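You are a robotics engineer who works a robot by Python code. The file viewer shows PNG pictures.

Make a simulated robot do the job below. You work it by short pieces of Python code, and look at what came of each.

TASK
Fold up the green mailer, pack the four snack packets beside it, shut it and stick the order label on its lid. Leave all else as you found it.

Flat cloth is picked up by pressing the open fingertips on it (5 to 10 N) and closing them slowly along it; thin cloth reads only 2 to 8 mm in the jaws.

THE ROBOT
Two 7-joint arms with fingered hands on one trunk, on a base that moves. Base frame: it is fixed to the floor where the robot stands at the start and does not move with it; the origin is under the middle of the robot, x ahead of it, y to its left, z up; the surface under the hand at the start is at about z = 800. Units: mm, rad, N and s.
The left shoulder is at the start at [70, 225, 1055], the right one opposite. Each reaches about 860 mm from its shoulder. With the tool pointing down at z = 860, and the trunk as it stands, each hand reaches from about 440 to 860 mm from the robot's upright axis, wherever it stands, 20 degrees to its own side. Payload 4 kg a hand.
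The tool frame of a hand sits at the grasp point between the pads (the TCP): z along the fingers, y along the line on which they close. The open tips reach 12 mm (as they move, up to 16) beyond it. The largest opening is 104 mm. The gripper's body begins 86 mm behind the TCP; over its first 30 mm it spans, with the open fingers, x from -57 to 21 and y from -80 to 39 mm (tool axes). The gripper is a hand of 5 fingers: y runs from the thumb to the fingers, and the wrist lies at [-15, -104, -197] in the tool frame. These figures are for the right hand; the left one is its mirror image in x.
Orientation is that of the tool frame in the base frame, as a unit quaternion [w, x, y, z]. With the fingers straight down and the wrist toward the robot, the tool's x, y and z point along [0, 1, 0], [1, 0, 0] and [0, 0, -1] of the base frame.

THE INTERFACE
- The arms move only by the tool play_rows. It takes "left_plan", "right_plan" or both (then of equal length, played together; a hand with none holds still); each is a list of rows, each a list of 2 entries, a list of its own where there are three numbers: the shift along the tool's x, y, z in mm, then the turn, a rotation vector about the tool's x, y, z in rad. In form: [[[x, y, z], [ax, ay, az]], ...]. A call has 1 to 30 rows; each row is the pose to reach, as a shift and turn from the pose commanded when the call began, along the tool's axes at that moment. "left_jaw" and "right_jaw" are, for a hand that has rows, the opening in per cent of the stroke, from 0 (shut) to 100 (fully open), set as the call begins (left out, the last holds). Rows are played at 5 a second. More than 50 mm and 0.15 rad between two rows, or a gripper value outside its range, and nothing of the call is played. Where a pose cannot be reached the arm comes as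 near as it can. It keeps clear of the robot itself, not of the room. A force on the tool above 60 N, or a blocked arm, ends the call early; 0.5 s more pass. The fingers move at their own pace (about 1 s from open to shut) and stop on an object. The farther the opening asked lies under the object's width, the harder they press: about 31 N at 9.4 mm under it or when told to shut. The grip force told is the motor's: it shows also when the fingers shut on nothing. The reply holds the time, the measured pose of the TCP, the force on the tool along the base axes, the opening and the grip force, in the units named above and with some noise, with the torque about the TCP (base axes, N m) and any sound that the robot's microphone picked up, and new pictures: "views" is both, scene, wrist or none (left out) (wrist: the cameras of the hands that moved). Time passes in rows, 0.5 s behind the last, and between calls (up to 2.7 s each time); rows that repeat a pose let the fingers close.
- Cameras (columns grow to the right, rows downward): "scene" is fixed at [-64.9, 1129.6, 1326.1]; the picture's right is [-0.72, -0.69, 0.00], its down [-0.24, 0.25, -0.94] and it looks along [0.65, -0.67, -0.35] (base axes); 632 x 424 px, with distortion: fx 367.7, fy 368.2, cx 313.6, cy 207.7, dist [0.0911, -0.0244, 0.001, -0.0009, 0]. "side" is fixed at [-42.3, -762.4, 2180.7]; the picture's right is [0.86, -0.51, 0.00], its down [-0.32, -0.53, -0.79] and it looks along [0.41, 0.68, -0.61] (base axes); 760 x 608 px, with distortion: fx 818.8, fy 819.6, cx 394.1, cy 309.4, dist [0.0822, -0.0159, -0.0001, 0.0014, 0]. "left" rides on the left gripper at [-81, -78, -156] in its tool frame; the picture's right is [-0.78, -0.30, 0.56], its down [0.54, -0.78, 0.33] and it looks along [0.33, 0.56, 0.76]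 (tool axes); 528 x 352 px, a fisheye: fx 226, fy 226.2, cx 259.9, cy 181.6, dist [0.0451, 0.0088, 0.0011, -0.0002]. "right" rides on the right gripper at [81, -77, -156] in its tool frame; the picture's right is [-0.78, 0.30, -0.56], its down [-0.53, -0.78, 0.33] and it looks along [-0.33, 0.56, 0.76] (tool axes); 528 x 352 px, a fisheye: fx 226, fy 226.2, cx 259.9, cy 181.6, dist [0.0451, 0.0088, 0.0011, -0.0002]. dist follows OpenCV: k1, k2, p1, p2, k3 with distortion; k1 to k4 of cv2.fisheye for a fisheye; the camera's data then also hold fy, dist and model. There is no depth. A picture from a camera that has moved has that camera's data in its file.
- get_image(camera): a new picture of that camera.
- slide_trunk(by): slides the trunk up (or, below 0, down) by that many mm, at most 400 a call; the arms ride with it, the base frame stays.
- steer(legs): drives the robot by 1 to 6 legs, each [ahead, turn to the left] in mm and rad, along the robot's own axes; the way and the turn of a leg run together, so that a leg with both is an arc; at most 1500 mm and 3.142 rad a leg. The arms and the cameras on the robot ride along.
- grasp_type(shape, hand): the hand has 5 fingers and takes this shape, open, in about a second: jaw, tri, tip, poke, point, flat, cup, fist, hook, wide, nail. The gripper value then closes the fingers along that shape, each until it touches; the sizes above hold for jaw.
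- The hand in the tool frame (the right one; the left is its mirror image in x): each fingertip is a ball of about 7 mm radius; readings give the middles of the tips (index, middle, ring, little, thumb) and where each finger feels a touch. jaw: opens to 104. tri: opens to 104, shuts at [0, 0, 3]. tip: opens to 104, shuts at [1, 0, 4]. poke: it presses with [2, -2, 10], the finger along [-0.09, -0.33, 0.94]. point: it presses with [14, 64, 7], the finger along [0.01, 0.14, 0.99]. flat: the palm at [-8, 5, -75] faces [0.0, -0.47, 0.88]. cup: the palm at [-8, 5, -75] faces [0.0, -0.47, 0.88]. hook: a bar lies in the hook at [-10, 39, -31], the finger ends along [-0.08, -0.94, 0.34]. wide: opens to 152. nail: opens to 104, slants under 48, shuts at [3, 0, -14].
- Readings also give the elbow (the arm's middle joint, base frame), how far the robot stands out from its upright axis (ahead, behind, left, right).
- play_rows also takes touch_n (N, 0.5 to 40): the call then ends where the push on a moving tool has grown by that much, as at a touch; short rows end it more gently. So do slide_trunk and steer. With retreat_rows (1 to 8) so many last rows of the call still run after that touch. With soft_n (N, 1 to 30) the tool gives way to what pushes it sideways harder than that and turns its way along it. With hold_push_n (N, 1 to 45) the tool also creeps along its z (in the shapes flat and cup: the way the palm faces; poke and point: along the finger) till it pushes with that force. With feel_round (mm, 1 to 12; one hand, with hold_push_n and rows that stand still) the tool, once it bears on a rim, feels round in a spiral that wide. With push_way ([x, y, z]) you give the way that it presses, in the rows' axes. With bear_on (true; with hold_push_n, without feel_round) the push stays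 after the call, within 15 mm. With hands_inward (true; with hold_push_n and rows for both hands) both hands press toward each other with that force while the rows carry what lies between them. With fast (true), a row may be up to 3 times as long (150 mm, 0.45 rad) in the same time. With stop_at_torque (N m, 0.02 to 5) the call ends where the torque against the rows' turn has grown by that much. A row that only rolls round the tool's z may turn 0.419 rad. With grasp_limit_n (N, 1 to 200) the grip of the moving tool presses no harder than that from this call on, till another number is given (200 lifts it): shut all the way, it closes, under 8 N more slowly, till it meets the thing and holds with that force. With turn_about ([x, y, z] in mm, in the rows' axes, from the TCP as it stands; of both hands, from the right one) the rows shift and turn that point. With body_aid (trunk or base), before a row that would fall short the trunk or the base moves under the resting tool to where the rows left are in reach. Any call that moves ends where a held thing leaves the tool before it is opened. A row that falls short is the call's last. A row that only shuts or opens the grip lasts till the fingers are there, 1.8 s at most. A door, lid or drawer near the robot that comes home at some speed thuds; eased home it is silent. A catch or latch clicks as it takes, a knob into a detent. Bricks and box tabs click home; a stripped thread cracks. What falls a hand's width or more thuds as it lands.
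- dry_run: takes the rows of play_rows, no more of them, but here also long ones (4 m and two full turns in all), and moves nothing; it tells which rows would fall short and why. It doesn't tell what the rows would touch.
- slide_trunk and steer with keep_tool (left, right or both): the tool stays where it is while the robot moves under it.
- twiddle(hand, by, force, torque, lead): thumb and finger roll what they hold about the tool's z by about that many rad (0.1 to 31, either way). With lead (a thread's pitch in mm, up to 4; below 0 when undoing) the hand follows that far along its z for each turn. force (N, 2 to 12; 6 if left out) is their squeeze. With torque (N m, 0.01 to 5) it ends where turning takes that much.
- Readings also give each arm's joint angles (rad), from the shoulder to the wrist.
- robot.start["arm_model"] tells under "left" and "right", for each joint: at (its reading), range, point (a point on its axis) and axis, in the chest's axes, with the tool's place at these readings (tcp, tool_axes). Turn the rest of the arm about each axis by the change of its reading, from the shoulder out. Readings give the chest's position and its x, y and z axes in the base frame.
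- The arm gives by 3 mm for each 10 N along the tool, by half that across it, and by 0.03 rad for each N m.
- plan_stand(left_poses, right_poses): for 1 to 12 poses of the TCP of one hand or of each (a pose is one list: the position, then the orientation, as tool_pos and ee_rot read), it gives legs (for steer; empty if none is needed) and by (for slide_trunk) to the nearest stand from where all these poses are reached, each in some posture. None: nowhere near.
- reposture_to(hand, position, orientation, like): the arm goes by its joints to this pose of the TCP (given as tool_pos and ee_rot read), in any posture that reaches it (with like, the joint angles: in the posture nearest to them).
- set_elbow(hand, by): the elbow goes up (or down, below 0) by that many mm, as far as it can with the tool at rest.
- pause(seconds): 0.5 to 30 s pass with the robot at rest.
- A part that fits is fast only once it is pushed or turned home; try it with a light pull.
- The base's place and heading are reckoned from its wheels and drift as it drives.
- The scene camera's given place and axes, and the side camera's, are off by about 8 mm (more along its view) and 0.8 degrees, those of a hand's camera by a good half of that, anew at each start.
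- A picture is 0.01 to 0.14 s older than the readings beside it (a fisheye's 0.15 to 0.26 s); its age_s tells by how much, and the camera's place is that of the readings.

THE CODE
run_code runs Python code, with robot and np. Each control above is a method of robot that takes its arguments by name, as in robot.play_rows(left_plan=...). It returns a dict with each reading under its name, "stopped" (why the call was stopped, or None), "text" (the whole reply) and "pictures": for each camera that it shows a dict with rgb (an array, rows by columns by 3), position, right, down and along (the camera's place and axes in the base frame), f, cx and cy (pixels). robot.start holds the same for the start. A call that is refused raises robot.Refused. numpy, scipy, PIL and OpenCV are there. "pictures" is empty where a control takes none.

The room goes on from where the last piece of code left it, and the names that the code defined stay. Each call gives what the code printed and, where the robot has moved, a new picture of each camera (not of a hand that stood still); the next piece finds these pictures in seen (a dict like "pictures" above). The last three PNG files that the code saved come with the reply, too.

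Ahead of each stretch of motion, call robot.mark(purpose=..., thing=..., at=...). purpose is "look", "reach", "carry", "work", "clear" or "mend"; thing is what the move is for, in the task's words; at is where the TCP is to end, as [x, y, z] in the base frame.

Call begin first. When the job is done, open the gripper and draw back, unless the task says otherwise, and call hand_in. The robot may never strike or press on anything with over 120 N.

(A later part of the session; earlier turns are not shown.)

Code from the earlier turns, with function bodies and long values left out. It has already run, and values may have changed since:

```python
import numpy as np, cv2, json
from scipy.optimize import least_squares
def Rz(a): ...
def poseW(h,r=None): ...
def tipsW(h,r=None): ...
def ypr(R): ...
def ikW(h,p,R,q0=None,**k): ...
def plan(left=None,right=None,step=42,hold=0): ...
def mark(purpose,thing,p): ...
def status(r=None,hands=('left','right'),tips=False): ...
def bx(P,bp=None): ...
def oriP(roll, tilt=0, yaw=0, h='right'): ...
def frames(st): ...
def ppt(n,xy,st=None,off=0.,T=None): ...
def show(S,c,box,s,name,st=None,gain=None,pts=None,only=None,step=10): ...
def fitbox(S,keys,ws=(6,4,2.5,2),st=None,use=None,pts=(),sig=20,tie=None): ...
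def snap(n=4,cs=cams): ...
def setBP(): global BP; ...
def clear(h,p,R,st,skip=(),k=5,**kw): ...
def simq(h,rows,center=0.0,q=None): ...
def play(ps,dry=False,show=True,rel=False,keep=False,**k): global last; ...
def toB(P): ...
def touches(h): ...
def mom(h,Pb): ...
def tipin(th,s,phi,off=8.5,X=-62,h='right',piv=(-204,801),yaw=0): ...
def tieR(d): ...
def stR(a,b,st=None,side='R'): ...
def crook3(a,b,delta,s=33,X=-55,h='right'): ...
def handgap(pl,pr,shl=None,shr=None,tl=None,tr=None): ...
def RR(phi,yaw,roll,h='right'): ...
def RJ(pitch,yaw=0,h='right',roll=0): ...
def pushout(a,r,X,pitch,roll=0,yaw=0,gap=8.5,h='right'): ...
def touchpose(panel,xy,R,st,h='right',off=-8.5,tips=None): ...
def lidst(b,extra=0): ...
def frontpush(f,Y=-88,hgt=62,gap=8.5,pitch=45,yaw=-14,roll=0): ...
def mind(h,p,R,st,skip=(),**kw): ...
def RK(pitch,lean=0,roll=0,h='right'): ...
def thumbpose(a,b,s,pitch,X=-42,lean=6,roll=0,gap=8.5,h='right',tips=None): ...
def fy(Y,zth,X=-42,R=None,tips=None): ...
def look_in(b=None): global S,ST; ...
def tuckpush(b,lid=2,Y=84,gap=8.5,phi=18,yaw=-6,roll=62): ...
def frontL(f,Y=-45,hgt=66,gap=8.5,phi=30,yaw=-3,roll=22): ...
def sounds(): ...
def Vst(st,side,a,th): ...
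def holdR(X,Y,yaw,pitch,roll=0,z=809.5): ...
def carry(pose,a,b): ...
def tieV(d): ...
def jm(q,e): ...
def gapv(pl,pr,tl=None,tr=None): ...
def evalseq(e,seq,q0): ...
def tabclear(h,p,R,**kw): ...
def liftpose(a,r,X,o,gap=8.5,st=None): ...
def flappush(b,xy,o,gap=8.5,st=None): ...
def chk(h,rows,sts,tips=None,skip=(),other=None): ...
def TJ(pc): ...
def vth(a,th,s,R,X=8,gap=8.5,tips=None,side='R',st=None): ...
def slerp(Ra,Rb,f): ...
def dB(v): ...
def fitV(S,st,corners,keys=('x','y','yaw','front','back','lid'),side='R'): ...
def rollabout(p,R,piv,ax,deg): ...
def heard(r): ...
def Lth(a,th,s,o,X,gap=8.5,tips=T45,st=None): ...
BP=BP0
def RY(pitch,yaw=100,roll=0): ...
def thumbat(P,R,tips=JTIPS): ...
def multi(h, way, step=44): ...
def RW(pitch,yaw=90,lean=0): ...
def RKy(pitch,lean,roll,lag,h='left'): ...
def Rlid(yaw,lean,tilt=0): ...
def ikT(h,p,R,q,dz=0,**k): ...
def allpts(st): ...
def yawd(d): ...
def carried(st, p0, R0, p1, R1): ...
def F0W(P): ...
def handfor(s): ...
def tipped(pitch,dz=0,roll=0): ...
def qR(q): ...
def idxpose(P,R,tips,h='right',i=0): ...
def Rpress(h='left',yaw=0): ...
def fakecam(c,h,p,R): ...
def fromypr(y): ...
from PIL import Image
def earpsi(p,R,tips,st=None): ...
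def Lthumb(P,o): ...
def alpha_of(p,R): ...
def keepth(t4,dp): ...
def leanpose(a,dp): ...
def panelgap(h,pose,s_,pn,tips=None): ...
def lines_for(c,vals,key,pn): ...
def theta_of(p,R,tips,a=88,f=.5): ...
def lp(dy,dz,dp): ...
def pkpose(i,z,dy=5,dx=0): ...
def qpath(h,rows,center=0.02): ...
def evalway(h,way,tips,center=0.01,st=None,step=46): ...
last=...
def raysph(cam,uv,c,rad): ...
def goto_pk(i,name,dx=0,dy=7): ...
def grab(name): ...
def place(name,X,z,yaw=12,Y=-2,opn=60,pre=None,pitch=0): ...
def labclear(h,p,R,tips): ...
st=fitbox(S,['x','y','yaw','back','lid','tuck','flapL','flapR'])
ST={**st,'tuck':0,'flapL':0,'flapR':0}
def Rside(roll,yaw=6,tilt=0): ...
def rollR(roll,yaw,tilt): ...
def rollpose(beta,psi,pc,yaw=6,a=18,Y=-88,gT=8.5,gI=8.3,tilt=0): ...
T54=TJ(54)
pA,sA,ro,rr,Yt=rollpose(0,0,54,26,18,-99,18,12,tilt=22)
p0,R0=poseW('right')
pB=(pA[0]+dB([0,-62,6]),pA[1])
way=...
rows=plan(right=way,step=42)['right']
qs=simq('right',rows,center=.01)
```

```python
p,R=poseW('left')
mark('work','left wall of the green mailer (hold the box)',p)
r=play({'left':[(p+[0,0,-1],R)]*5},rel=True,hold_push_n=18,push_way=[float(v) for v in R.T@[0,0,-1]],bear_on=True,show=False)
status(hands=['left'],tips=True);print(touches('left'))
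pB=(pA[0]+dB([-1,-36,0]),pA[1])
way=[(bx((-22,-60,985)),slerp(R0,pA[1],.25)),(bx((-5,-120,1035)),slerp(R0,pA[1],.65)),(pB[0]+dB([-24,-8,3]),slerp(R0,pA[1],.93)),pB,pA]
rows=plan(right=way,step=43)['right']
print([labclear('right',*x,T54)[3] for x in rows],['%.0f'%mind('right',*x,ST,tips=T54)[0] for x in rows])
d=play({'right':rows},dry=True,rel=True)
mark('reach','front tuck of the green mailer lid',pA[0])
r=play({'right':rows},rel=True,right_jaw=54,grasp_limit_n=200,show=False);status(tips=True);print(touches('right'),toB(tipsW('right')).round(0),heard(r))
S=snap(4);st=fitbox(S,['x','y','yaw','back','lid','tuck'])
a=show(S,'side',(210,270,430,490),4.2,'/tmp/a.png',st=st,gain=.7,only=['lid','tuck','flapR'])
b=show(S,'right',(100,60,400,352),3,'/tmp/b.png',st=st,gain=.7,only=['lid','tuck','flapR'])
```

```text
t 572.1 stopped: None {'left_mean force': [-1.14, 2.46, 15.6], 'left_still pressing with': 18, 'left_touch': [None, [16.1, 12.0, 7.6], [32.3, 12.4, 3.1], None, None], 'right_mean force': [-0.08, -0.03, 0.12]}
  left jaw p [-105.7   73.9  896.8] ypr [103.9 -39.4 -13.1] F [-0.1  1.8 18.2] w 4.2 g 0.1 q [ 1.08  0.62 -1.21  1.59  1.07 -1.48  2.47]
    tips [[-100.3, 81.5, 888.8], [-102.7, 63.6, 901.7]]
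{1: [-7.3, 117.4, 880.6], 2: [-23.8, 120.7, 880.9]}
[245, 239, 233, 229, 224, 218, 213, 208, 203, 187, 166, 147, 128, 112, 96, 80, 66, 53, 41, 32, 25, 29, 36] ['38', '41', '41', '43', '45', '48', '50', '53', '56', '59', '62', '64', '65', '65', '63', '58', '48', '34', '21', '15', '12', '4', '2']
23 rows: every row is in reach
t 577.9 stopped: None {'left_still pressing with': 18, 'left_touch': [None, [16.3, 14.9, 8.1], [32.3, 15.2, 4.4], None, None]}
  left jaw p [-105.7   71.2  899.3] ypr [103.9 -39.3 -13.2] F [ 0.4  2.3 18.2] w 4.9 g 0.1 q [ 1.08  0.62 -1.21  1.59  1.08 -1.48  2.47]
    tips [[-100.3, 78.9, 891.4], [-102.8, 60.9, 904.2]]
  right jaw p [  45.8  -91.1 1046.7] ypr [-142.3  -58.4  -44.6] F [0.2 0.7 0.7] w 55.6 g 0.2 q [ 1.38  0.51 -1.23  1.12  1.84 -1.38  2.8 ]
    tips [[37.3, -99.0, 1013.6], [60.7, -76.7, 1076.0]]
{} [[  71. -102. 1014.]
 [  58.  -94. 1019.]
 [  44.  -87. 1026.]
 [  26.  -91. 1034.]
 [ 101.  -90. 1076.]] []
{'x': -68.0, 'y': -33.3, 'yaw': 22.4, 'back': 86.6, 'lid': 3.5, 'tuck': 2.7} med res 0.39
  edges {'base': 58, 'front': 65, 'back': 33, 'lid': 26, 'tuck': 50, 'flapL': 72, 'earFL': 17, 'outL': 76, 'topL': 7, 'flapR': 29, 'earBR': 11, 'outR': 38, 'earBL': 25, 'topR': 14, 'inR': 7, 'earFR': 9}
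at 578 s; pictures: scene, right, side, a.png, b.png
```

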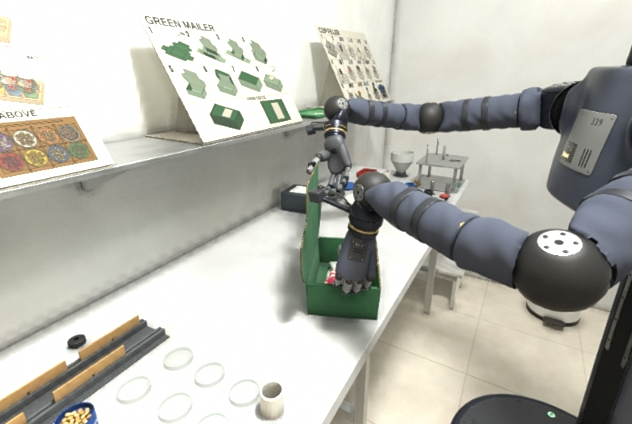

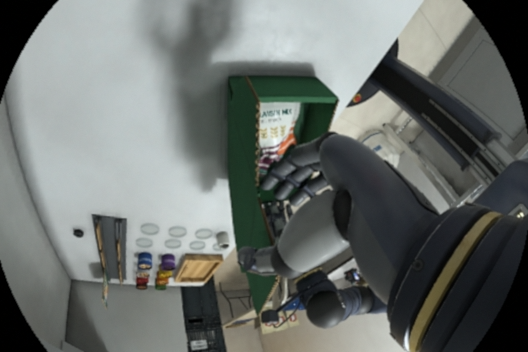

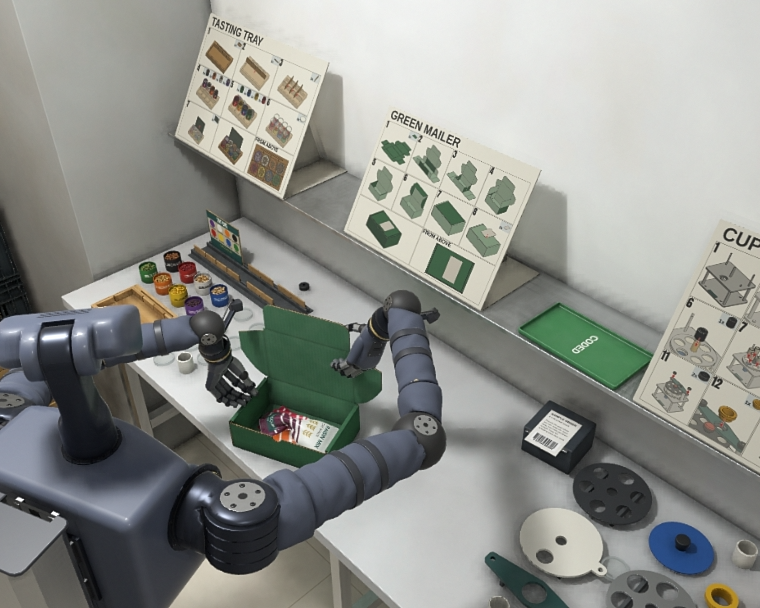

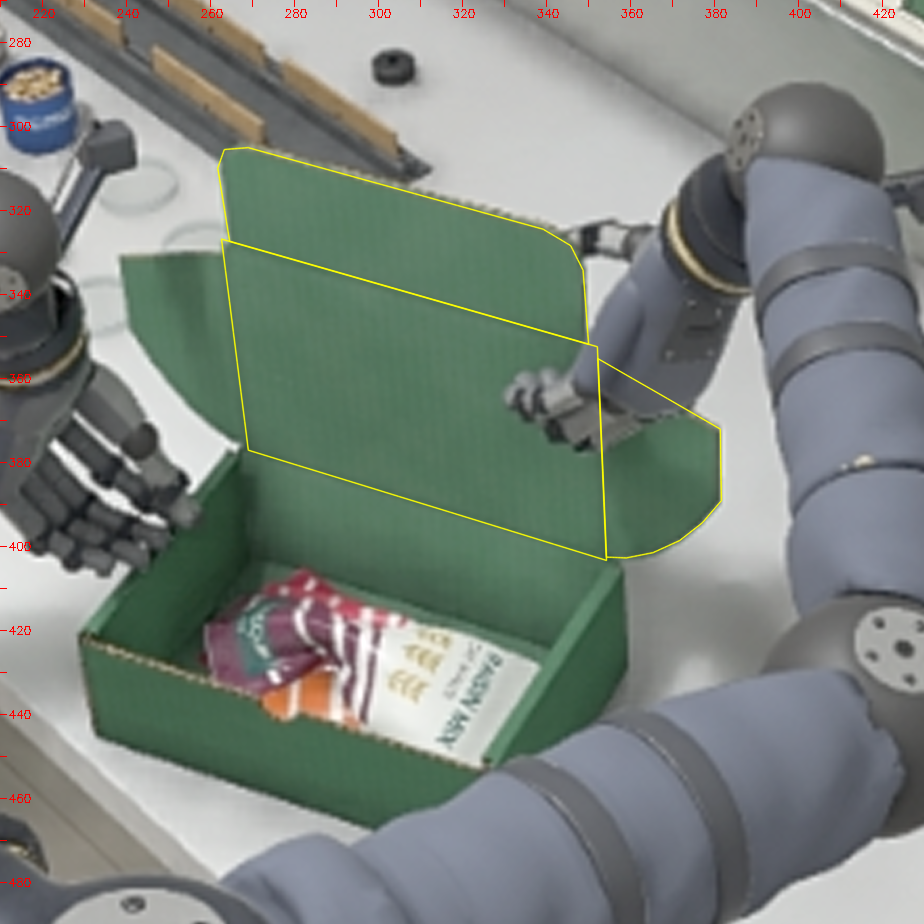

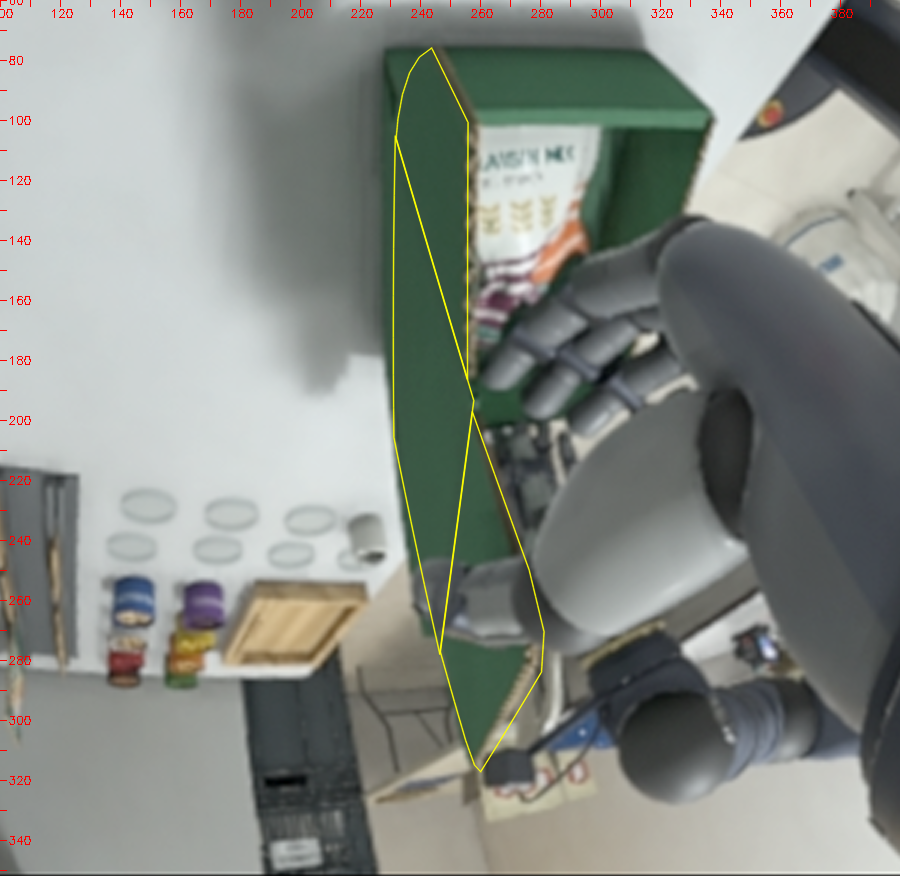

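```python
ST={**st,'tuck':0};setBP()
K=[rollpose(7,0,54,24,18,-96,11,9,tilt=21),rollpose(12,0,54,22,18,-95,10,8.3,tilt=20),rollpose(12,28,54,20,18,-95,8.5,8.3,tilt=20),rollpose(12,56,54,18,18,-95,8.5,8.3,tilt=21)]
print([(round(k[2]),round(k[3]),round(k[4])) for k in K])
rows=plan(right=[k[0] for k in K],step=36)['right'];print(len(rows))
d=play({'right':rows},dry=True,rel=True)
mark('work','front tuck of the green mailer lid',rows[-1][0])
r=play({'right':rows},rel=True,show=False);status(tips=True);print(touches('right'),toB(tipsW('right')).round(0),heard(r))
S=snap(4);st=fitbox(S,['x','y','yaw','back','lid','tuck'],st={**ST,'lid':15,'tuck':50},ws=(10,6,4,2.5,2))
a=show(S,'side',(210,270,430,490),4.2,'/tmp/a.png',st=st,gain=.7,only=['lid','tuck','flapR','back'])
b=show(S,'scene',(290,130,410,320),5,'/tmp/b.png',st=st,gain=.7,only=['lid','tuck','flapR','back'])
```

```text
[(-8, 48, -75), (-2, 48, -72), (18, 49, -65), (39, 55, -63)]
13
13 rows: every row is in reach
t 581.0 stopped: None {'left_still pressing with': 18, 'left_touch': [None, [15.8, 14.9, 7.6], [32.2, 15.4, 5.4], None, None], 'right_touch': [[14.3, 43.0, -10.0], None, None, None, [-4.6, -33.4, 4.4]]}
  left jaw p [-107.2   72.3  898.9] ypr [104.1 -39.3 -13.2] F [ 0.   2.1 18.9] w 4.9 g 0.1 q [ 1.08  0.62 -1.21  1.59  1.07 -1.48  2.47]
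    tips [[-101.8, 80.0, 891.0], [-104.2, 62.0, 903.8]]
  right jaw p [ -20.2 -102.4 1029.4] ypr [-19.9 -47.   58.3] F [-0.9 -0.9 -2.3] w 55.6 g 0.0 q [ 1.27  0.8  -1.37  1.84  1.09 -0.9   2.54]
    tips [[7.5, -105.2, 1006.9], [-43.4, -91.2, 1054.3]]
{0: [48.3, -111.1, 1009.8], 4: [-1.5, -62.7, 1049.6]} [[  42.  -95. 1007.]
 [  29.  -94.  996.]
 [  14.  -96.  987.]
 [  -0. -109.  981.]
 [   1.  -63. 1054.]] []
{'x': -64.7, 'y': -32.2, 'yaw': 24.2, 'back': 87.0, 'lid': 18.1, 'tuck': 40.5} med res 0.35
  edges {'base': 55, 'front': 60, 'back': 53, 'lid': 84, 'tuck': 63, 'flapL': 40, 'earFL': 18, 'outL': 58, 'topL': 12, 'earBR': 15, 'outR': 20, 'earBL': 8, 'flapR': 21, 'topR': 7, 'inR': 7}
at 581 s; pictures: scene, right, side, a.png, b.png
```

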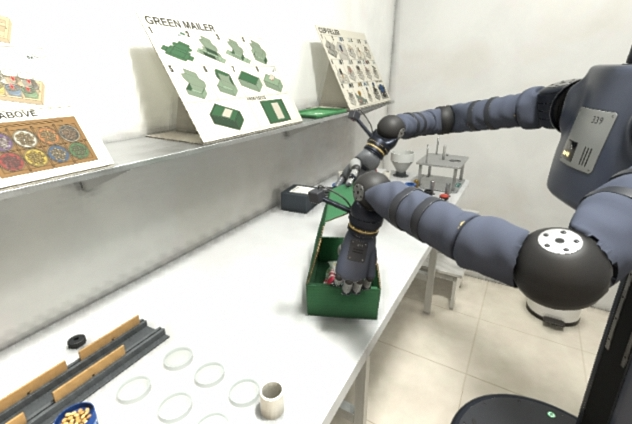

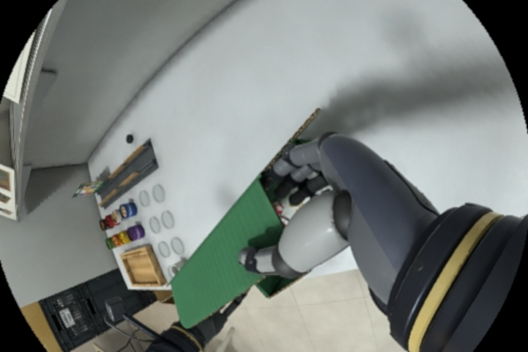

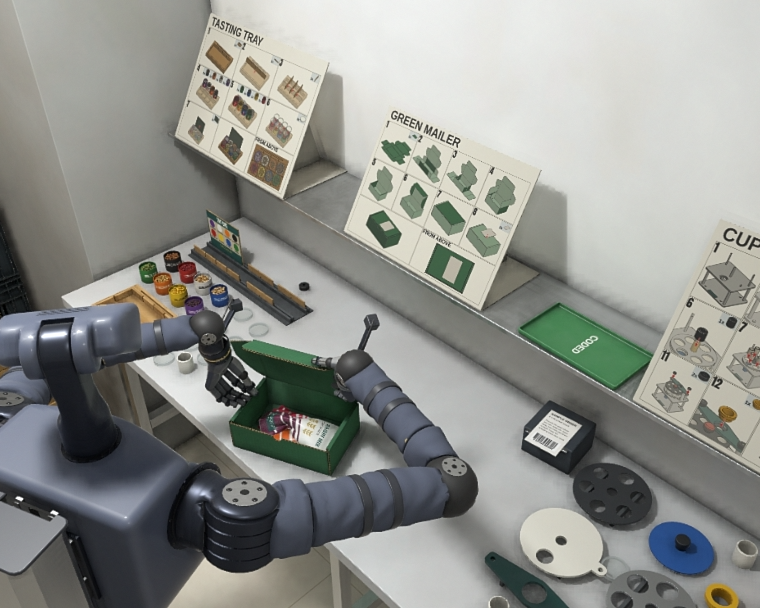

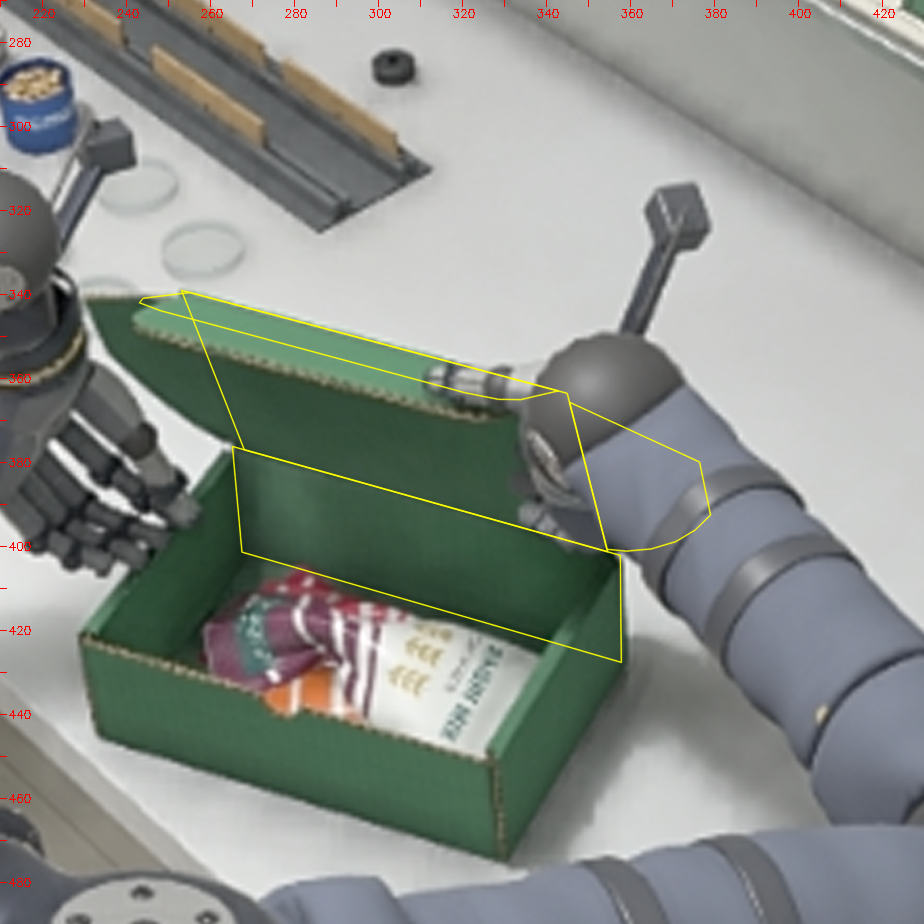

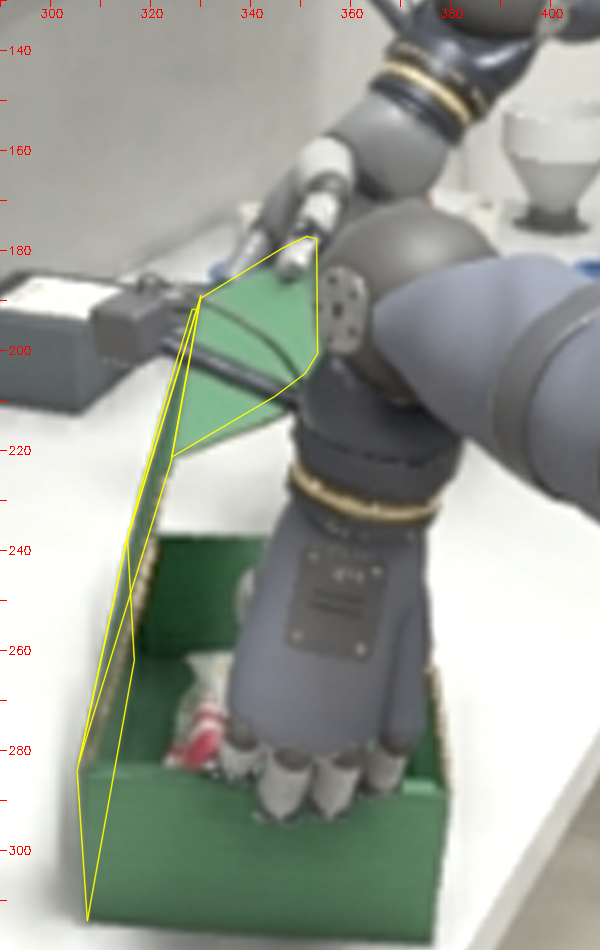

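```python
ST={**st,'tuck':52};setBP()
K2=[rollpose(14,62,40,18,18,-96,8.5,8.8,tilt=21),rollpose(14,76,40,17,18,-96,8.5,10,tilt=22),rollpose(14,88,40,16,18,-96,8.5,11,tilt=23)]
K3=[rollpose(14,93,31,16,18,-96,8.5,11.5,tilt=23),rollpose(14,104,31,16,18,-96,8.5,12.5,tilt=24),rollpose(14,114,31,16,18,-96,8.5,13.5,tilt=25)]
for k,pc in zip(K2+K3,[40]*3+[31]*3): print((round(k[2]),round(k[3]),round(k[4])),clear('right',*k[0],k[1],tips=TJ(pc),k=6),mind('left',*poseW('left'),k[1],skip=('tip0','tip1','tip2','f1','f2','f3','f0','thtip','tip3')))
rows=plan(right=[k[0] for k in K2],step=36)['right']
r=play({'right':rows},rel=True,right_jaw=40,show=False);status(hands=['right'],tips=True);print(touches('right'),heard(r))
if r['stopped'] is None:
    rows=plan(right=[k[0] for k in K3],step=36)['right']
    r=play({'right':rows},rel=True,right_jaw=31,show=False);status(tips=True);print(touches('right'),heard(r))
S=snap(4);st=fitbox(S,['x','y','yaw','back','lid','tuck'],st={**ST,'lid':17,'tuck':110},ws=(10,6,4,2.5,2))
a=show(S,'side',(210,270,430,490),4.2,'/tmp/a.png',st=st,gain=.7,only=['lid','tuck','flapR','back'])
b=show(S,'right',(100,60,400,352),3,'/tmp/b.png',st=st,gain=.7,only=['lid','tuck','flapR'])
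```

```text
(38, 43, -71) f0/flapR 0 tip0/flapR 0 tip0/lid 1 thtip/tuck 1 f0/lid 2 th/tuck 10 (np.float64(17.495029816364795), 'wrist/tuck')
(51, 50, -73) f0/flapR -1 tip0/flapR -1 thtip/tuck 1 f0/lid 1 tip0/lid 1 tip0/tuck 10 (np.float64(16.799585887909874), 'wrist/tuck')
(65, 57, -76) f0/flapR -2 tip0/flapR -2 f0/lid -0 tip0/lid -0 thtip/tuck 1 tip0/tuck 8 (np.float64(19.596722442724957), 'wrist/tuck')
(64, 50, -80) f0/flapR -2 tip0/flapR -2 f0/lid -0 tip0/lid -0 thtip/tuck 1 tip0/tuck 8 (np.float64(21.497027385309575), 'wrist/tuck')
(81, 57, -84) f0/flapR -2 tip0/flapR -2 f0/lid -2 tip0/lid -2 thtip/tuck 1 tip0/tuck 4 (np.float64(26.062762995329194), 'th/tuck')
(98, 64, -90) f0/flapR -2 tip0/flapR -2 f0/lid -2 tip0/lid -2 tip0/tuck 0 thtip/tuck 1 (np.float64(23.92454107146947), 'th/tuck')
t 583.3 stopped: stopped in row 6 (right hand): the held thing left the tool; the commanded pose is now the measured one {'left_still pressing with': 18, 'left_touch': [None, [14.8, 15.4, 8.9], [31.2, 15.6, 5.3], None, None], 'right_touch': [[12.3, 43.3, -10.3], None, None, None, [-6.5, -34.1, 7.1]], 'stopped in row 6 (right hand)': 'the held thing left the tool; the commanded pose is now the measured one'}
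  right jaw p [ -16.6 -106.3 1019.7] ypr [ -1.6 -22.   65.6] F [-1.1  0.1  2.3] w 46.1 g 0.1 q [ 1.19  0.87 -1.42  1.88  0.75 -0.61  2.31]
    tips [[12.0, -101.0, 1012.3], [-51.0, -102.9, 1031.7]]
{0: [53.2, -111.1, 1017.8], 4: [-16.2, -68.7, 1024.2]} ['stopped in row 6 (right hand): the held thing left the tool; the commanded pose is now the measured one']
{'x': -65.9, 'y': -30.9, 'yaw': 23.9, 'back': 86.9, 'lid': 13.8, 'tuck': 109.1} med res 0.22
  edges {'base': 55, 'front': 83, 'back': 68, 'lid': 100, 'tuck': 59, 'flapL': 60, 'earFL': 21, 'outL': 64, 'topL': 13, 'earBR': 7, 'outR': 16, 'earBL': 10, 'flapR': 12, 'topR': 8, 'inR': 8, 'earFR': 7}
at 583 s; pictures: scene, right, side, a.png, b.png
```

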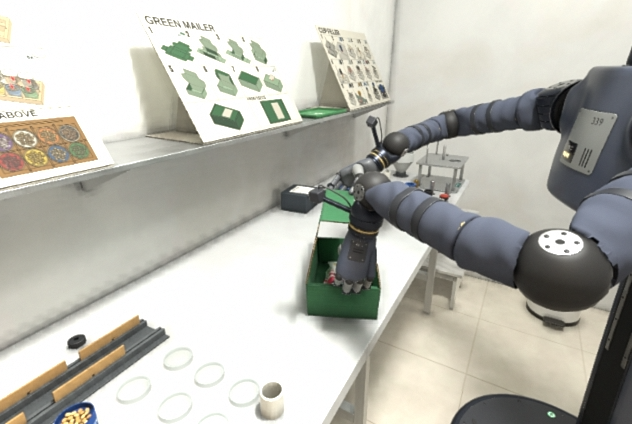

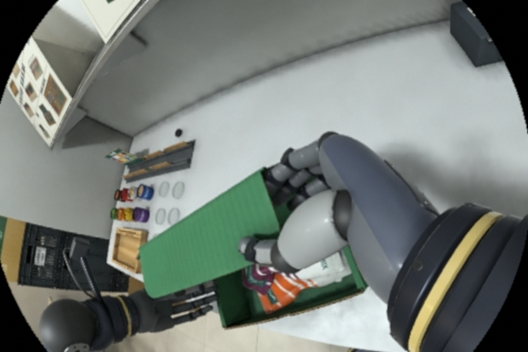

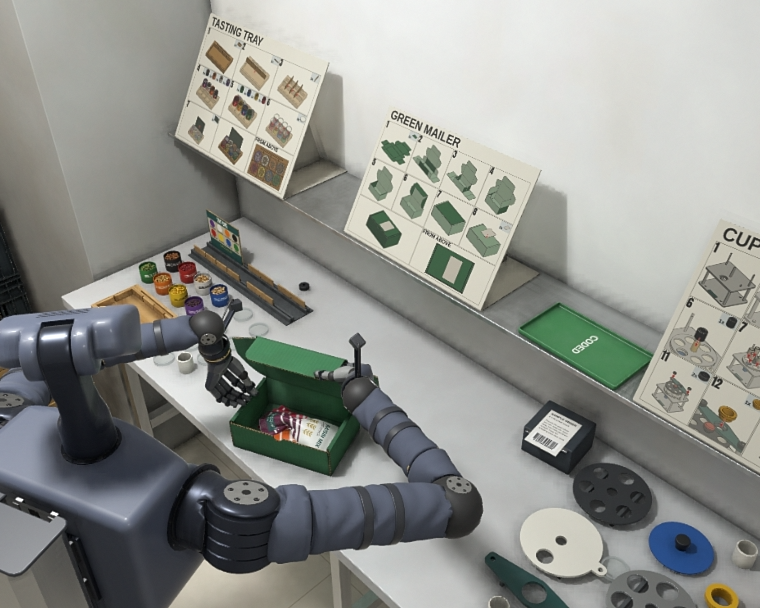

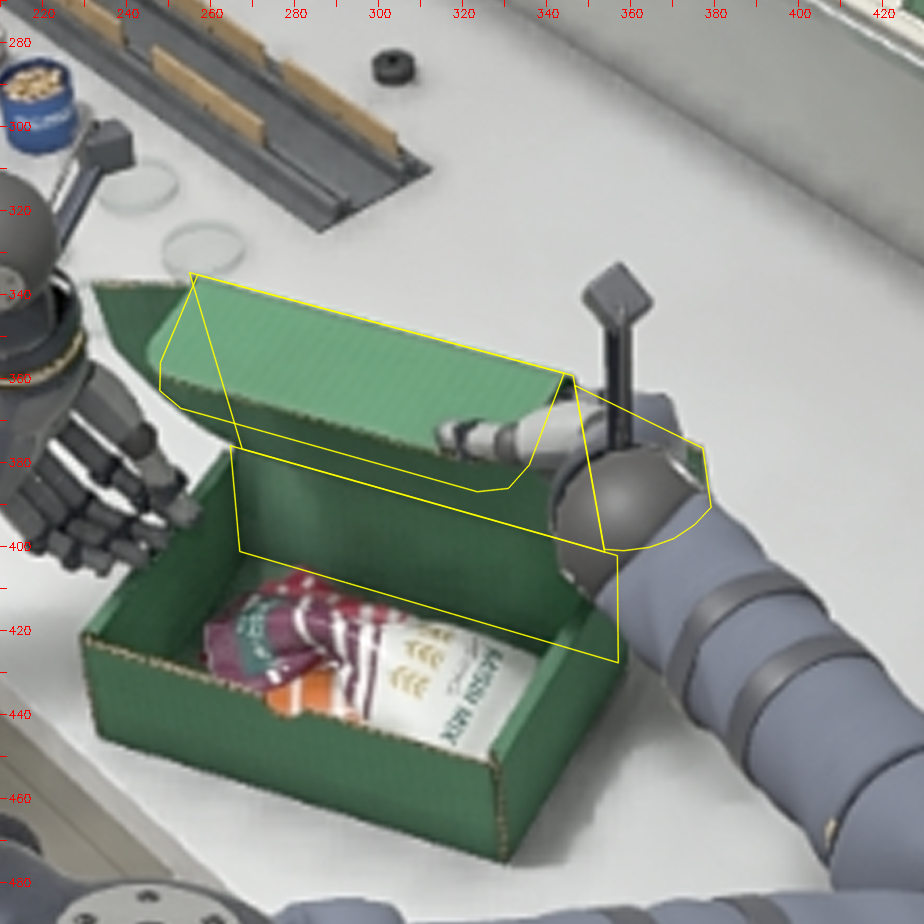

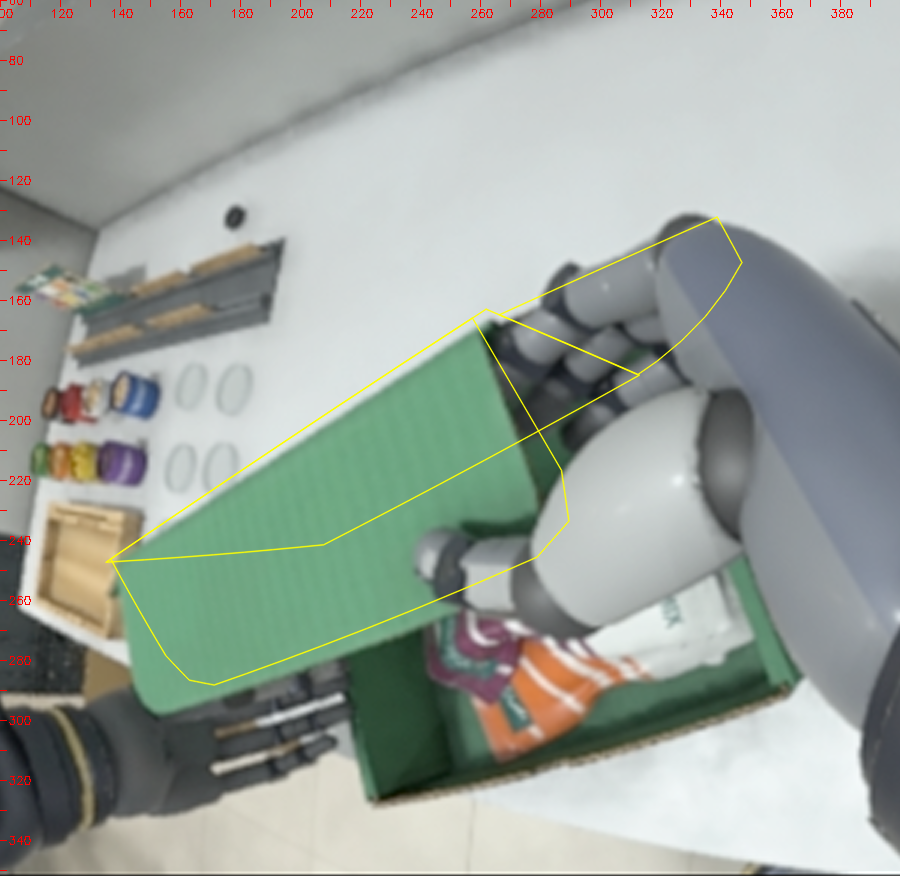

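```python
import inspect
S=snap(3)
print(list(S))
status(tips=True)
st2={**st,'tuck':87,'lid':14.5}
a=show(S,'side',(180,150,560,450),2.6,'a.png',st=st2)
b=show(S,'scene',(180,100,460,330),3,'b.png',st=st2)
Image.fromarray(np.hstack([S['left']['rgb'],S['right']['rgb']]).astype(np.uint8)).save('c.png')
```

```text
['side', 'scene', 'left', 'right']
t 583.3 stopped: stopped in row 6 (right hand): the held thing left the tool; the commanded pose is now the measured one {'left_still pressing with': 18, 'left_touch': [None, [14.8, 15.4, 8.9], [31.2, 15.6, 5.3], None, None], 'right_touch': [[12.3, 43.3, -10.3], None, None, None, [-6.5, -34.1, 7.1]], 'stopped in row 6 (right hand)': 'the held thing left the tool; the commanded pose is now the measured one'}
  left jaw p [-107.3   72.   899.1] ypr [104.1 -39.3 -13.4] F [-0.3  1.2 17.4] w 4.3 g 0.2 q [ 1.08  0.62 -1.21  1.59  1.07 -1.48  2.48]
    tips [[-101.9, 79.7, 891.2], [-104.3, 61.7, 904.0]]
  right jaw p [ -16.6 -106.3 1019.7] ypr [ -1.6 -22.   65.6] F [-1.1  0.1  2.3] w 46.1 g 0.1 q [ 1.19  0.87 -1.42  1.88  0.75 -0.61  2.31]
    tips [[12.0, -101.0, 1012.3], [-51.0, -102.9, 1031.7]]
at 583 s; pictures: a.png, b.png, c.png
```

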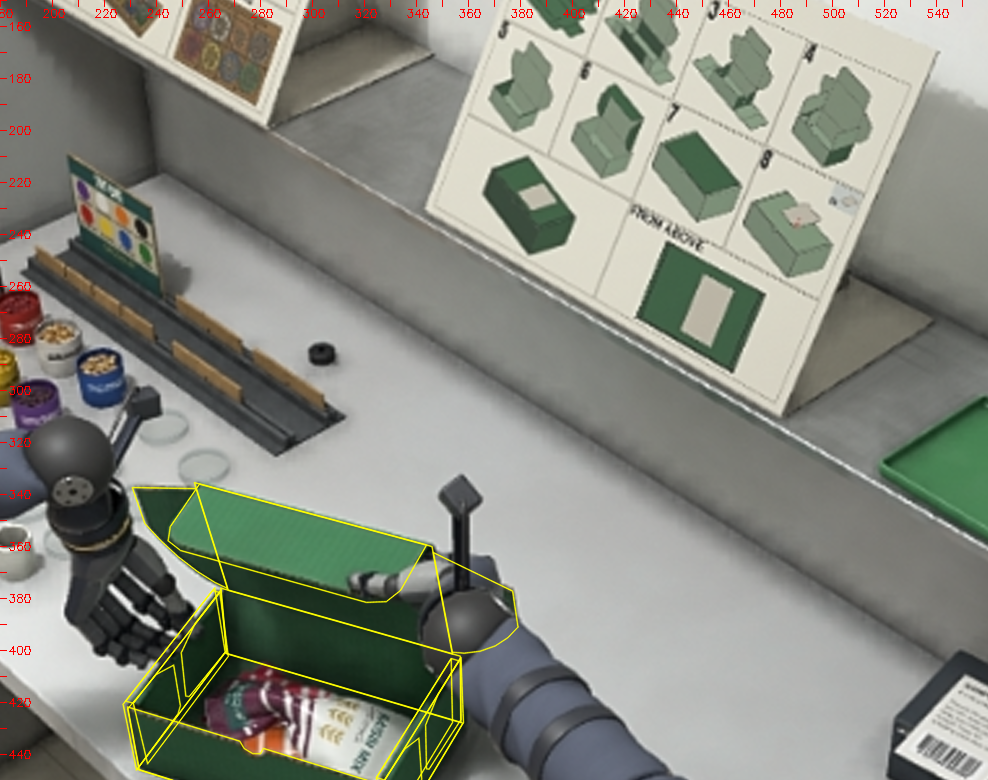

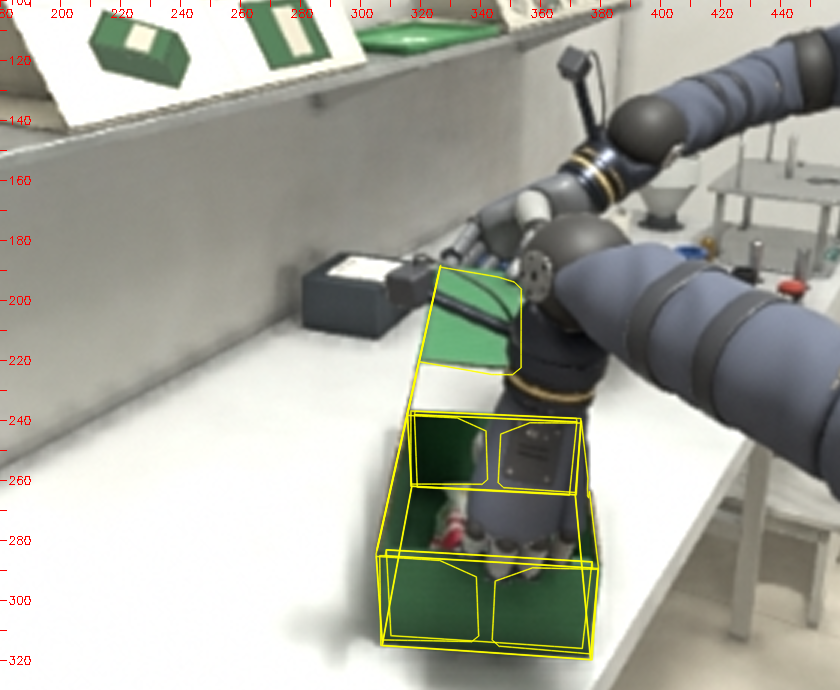

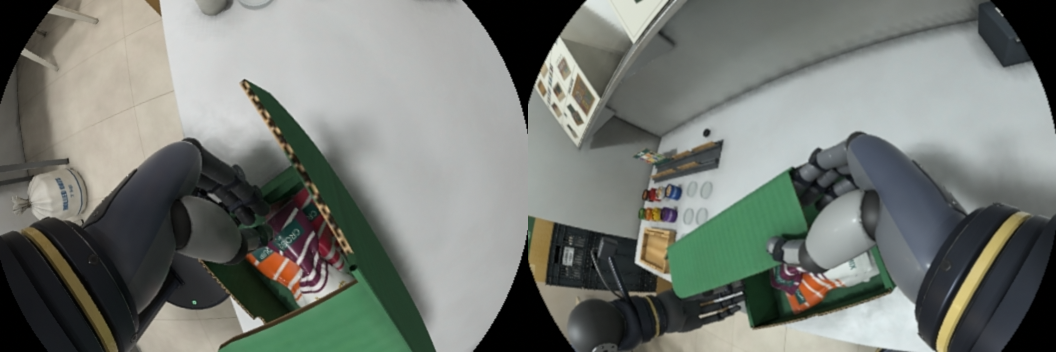

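```python
for (p,R),s,ro,r,y in K3:
    t=TJ(31); print(s['tuck'],(p+R@t[0]).round(1),(p+R@t[4]).round(1),ypr(R).round(1),round(r,1),round(y,1))
print(tipsW('right').round(1)); print(last['right_fingertips']); print(TJ(31),TJ(40))
```

```text
93 [   9.3 -104.2 1005.9] [ -36.9 -106.9 1019.8] [ -2.7 -23.9  64.7] 49.7 -79.5
104 [   8.4 -104.6 1005.7] [ -39.1 -112.9 1006.8] [ 4.3 -8.6 65.7] 57.3 -84.1
114 [   7.6 -105.  1005.5] [ -37.2 -118.9  993.8] [11.4  6.8 64.8] 63.5 -90.4
[[  12.  -101.  1012.3]
 [   5.1 -107.9  998. ]
 [  -0.1 -117.4  984.9]
 [  -2.3 -134.4  977.8]
 [ -51.  -102.9 1031.7]]
[[5.9, 29.1, 4.0], [-11.4, 28.3, 4.0], [-28.1, 28.6, 1.1], [-41.7, 29.6, -11.5], [-0.6, -36.5, 2.9]]
[[  6.71  23.39   4.53]
 [-11.    23.21   3.73]
 [-27.44  24.03   0.27]
 [-42.35  25.68 -13.59]
 [ -0.8  -24.3    2.73]] [[  6.8  28.1   4.6]
 [-11.   27.9   3.7]
 [-27.5  28.7   0.3]
 [-42.4  30.3 -13.8]
 [ -0.9 -29.    2.7]]
at 583 s; pictures: none, as the robot has not moved
```

```python
ST.update({k:st[k] for k in('x','y','yaw','back')});ST['lid']=14.5;ST['tuck']=87;setBP()
K4=[rollpose(13,ps,29,yw,a=16,tilt=0) for ps,yw in((94,25),(105,25),(116,25))]
for (p,R),s,ro,r,y in K4:
    t=TJ(29); print(s['tuck'],(p+R@t[0]).round(1),(p+R@t[4]).round(1),ypr(R).round(1),round(r,1),round(y,1),clear('right',p,R,s,tips=t))
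for (p,R),s,ro,r,y in K3: print(dB([0,0,0]), (Rz(-BP[2])@R).round(2).tolist(), clear('right',p,R,s,tips=TJ(31)))
print((Rz(-BP[2])@poseW('right')[1]).round(2))
print(touches('right'))
```

```text
94 [   9.3  -93.8 1009.3] [ -35.2  -94.7 1021.8] [ -1.1 -24.8  90. ] 45.0 -70.8 f0/lid -0 tip0/lid -0 f0/flapR 1 tip0/flapR 1 thtip/tuck 1
105 [   9.3  -93.8 1009.3] [ -36.9  -94.7 1011.4] [ -1.1 -11.8  90. ] 48.7 -70.1 f0/lid -1 tip0/lid -1 f0/flapR -0 tip0/flapR -0 thtip/tuck 1
116 [   9.3  -93.8 1009.3] [ -36.   -94.7 1000.3] [-1.1  2.1 90. ] 52.6 -70.4 f0/lid -2 tip0/lid -2 f0/flapR -1 tip0/flapR -1 thtip/tuck 1
[0. 0. 0.] [[0.52, 0.82, 0.25], [0.22, -0.41, 0.89], [0.83, -0.41, -0.39]] f0/flapR -2 tip0/flapR -2 f0/lid -0 tip0/lid -0 thtip/tuck 1
[0. 0. 0.] [[0.27, 0.93, 0.25], [0.34, -0.33, 0.88], [0.9, -0.15, -0.41]] f0/flapR -2 tip0/flapR -2 f0/lid -2 tip0/lid -2 thtip/tuck 1
[0. 0. 0.] [[-0.01, 0.97, 0.25], [0.44, -0.22, 0.87], [0.9, 0.12, -0.42]] f0/flapR -2 tip0/flapR -2 f0/lid -2 tip0/lid -2 tip0/tuck 0
[[ 0.49  0.84  0.25]
 [ 0.23 -0.4   0.89]
 [ 0.84 -0.37 -0.38]]
{0: [54.1, -112.6, 1017.8], 4: [-15.4, -70.4, 1024.2]}
at 583 s; pictures: none, as the robot has not moved
```

```python
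R0=K3[1][0][1]
s_=least_squares(lambda v:(Rside(*v)-R0).ravel(),[80,6,0]);print(s_.x,s_.cost)
s2=least_squares(lambda v:(Rside(*v)-poseW('right')[1]).ravel(),[80,6,0]);print(s2.x,s2.cost)
yw,tl=s_.x[1:]
for a_,Y_ in ((18,-95),(20,-98)):
  K4=[rollpose(13,ps,30,yw,a=a_,Y=Y_,tilt=tl) for ps in (94,105,116)]
  for (p,R),s,ro,r,y in K4:
    t=TJ(30); print(s['tuck'],(p+R@t[0]).round(1),(p+R@t[4]).round(1),round(ro,1),round(r,1),round(y,1),clear('right',p,R,s,tips=t))
print(toB(tipsW('right')).round(1))
T=frames(ST);Rl,tl_=T['lid'];print(((tipsW('right')-tl_)@Rl).round(1))
```

```text
[80.58 15.78 24.  ] 1.879467891959058e-15
[66.12 15.89 22.56] 9.487743952461573e-15
94 [  12.5 -100.  1007.4] [ -32.5 -102.  1021.6] 62.7 45.5 -78.6 f0/flapR -5 tip0/flapR -5 f0/lid -4 tip0/lid -4 thtip/tuck 1
105 [  12.5 -100.  1007.4] [ -34.1 -107.5 1010. ] 78.4 51.7 -82.9 f0/flapR -6 tip0/flapR -6 f0/lid -5 tip0/lid -5 thtip/tuck 1
116 [  12.5 -100.  1007.4] [ -31.9 -112.8  997.4] 95.3 57.2 -88.7 f0/flapR -8 tip0/flapR -8 f0/lid -7 tip0/lid -7 f2/flapR -2
94 [  14.1 -102.6 1005.4] [ -30.1 -103.4 1022.1] 59.2 43.7 -80.8 f0/flapR -5 tip0/flapR -4 tip0/lid -2 f0/lid -1 thtip/tuck 1
105 [  14.1 -102.6 1005.4] [ -32.4 -108.9 1010.5] 75.1 50.6 -84.9 f0/flapR -6 tip0/flapR -6 tip0/lid -3 f0/lid -3 thtip/tuck 1
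116 [  14.1 -102.6 1005.4] [ -30.9 -114.5  997.6] 92.4 56.9 -90.7 f0/flapR -7 tip0/flapR -7 f0/lid -4 tip0/lid -4 f1/flapR -1
[[  42.7  -95.7 1012.3]
 [  33.6  -99.3  998. ]
 [  25.  -105.7  984.9]
 [  16.1 -120.4  977.8]
 [ -15.6  -71.9 1031.7]]
[[ 293.7  -95.7   11.9]
 [ 281.4  -99.3   23.6]
 [ 270.3 -105.7   34.6]
 [ 265.2 -120.4   44.8]
 [ 324.3  -71.9   65.2]]
at 583 s; pictures: none, as the robot has not moved
```

```python
way=[k[0] for k in K3]
ps=plan(right=way,step=30,hold=1)
play(ps,dry=True,rel=True)
mark('work','green mailer: tuck of the lid',way[-1][0])
play(ps,rel=True,right_jaw=30)
print(touches('right'),last.get('heard'))
S=snap(3)
st2={**ST,'tuck':108,'lid':15}
a=show(S,'side',(200,300,420,480),4,'a.png',st=st2)
b=show(S,'scene',(270,140,420,330),4,'b.png',st=st2)
c=show(S,'right',(100,80,420,350),3,'c.png',st=st2)
```

```text
10 rows: every row is in reach
t 585.5 stopped: None {'left_still pressing with': 18, 'left_touch': [None, [15.9, 15.2, 7.9], [32.5, 15.5, 3.9], None, None]}
  right jaw p [ -12.2 -116.5  996.6] ypr [11.3  6.4 64.5] F [ 0.1 -0.   0.8] w 41.4 g 0.1 q [ 0.96  0.9  -1.3   1.81  0.26 -0.26  2.14]
    tips [[13.6, -105.2, 1003.3], [-40.0, -118.8, 992.2]]
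{} None
at 589 s; pictures: scene, right, side, a.png, b.png, c.png
```

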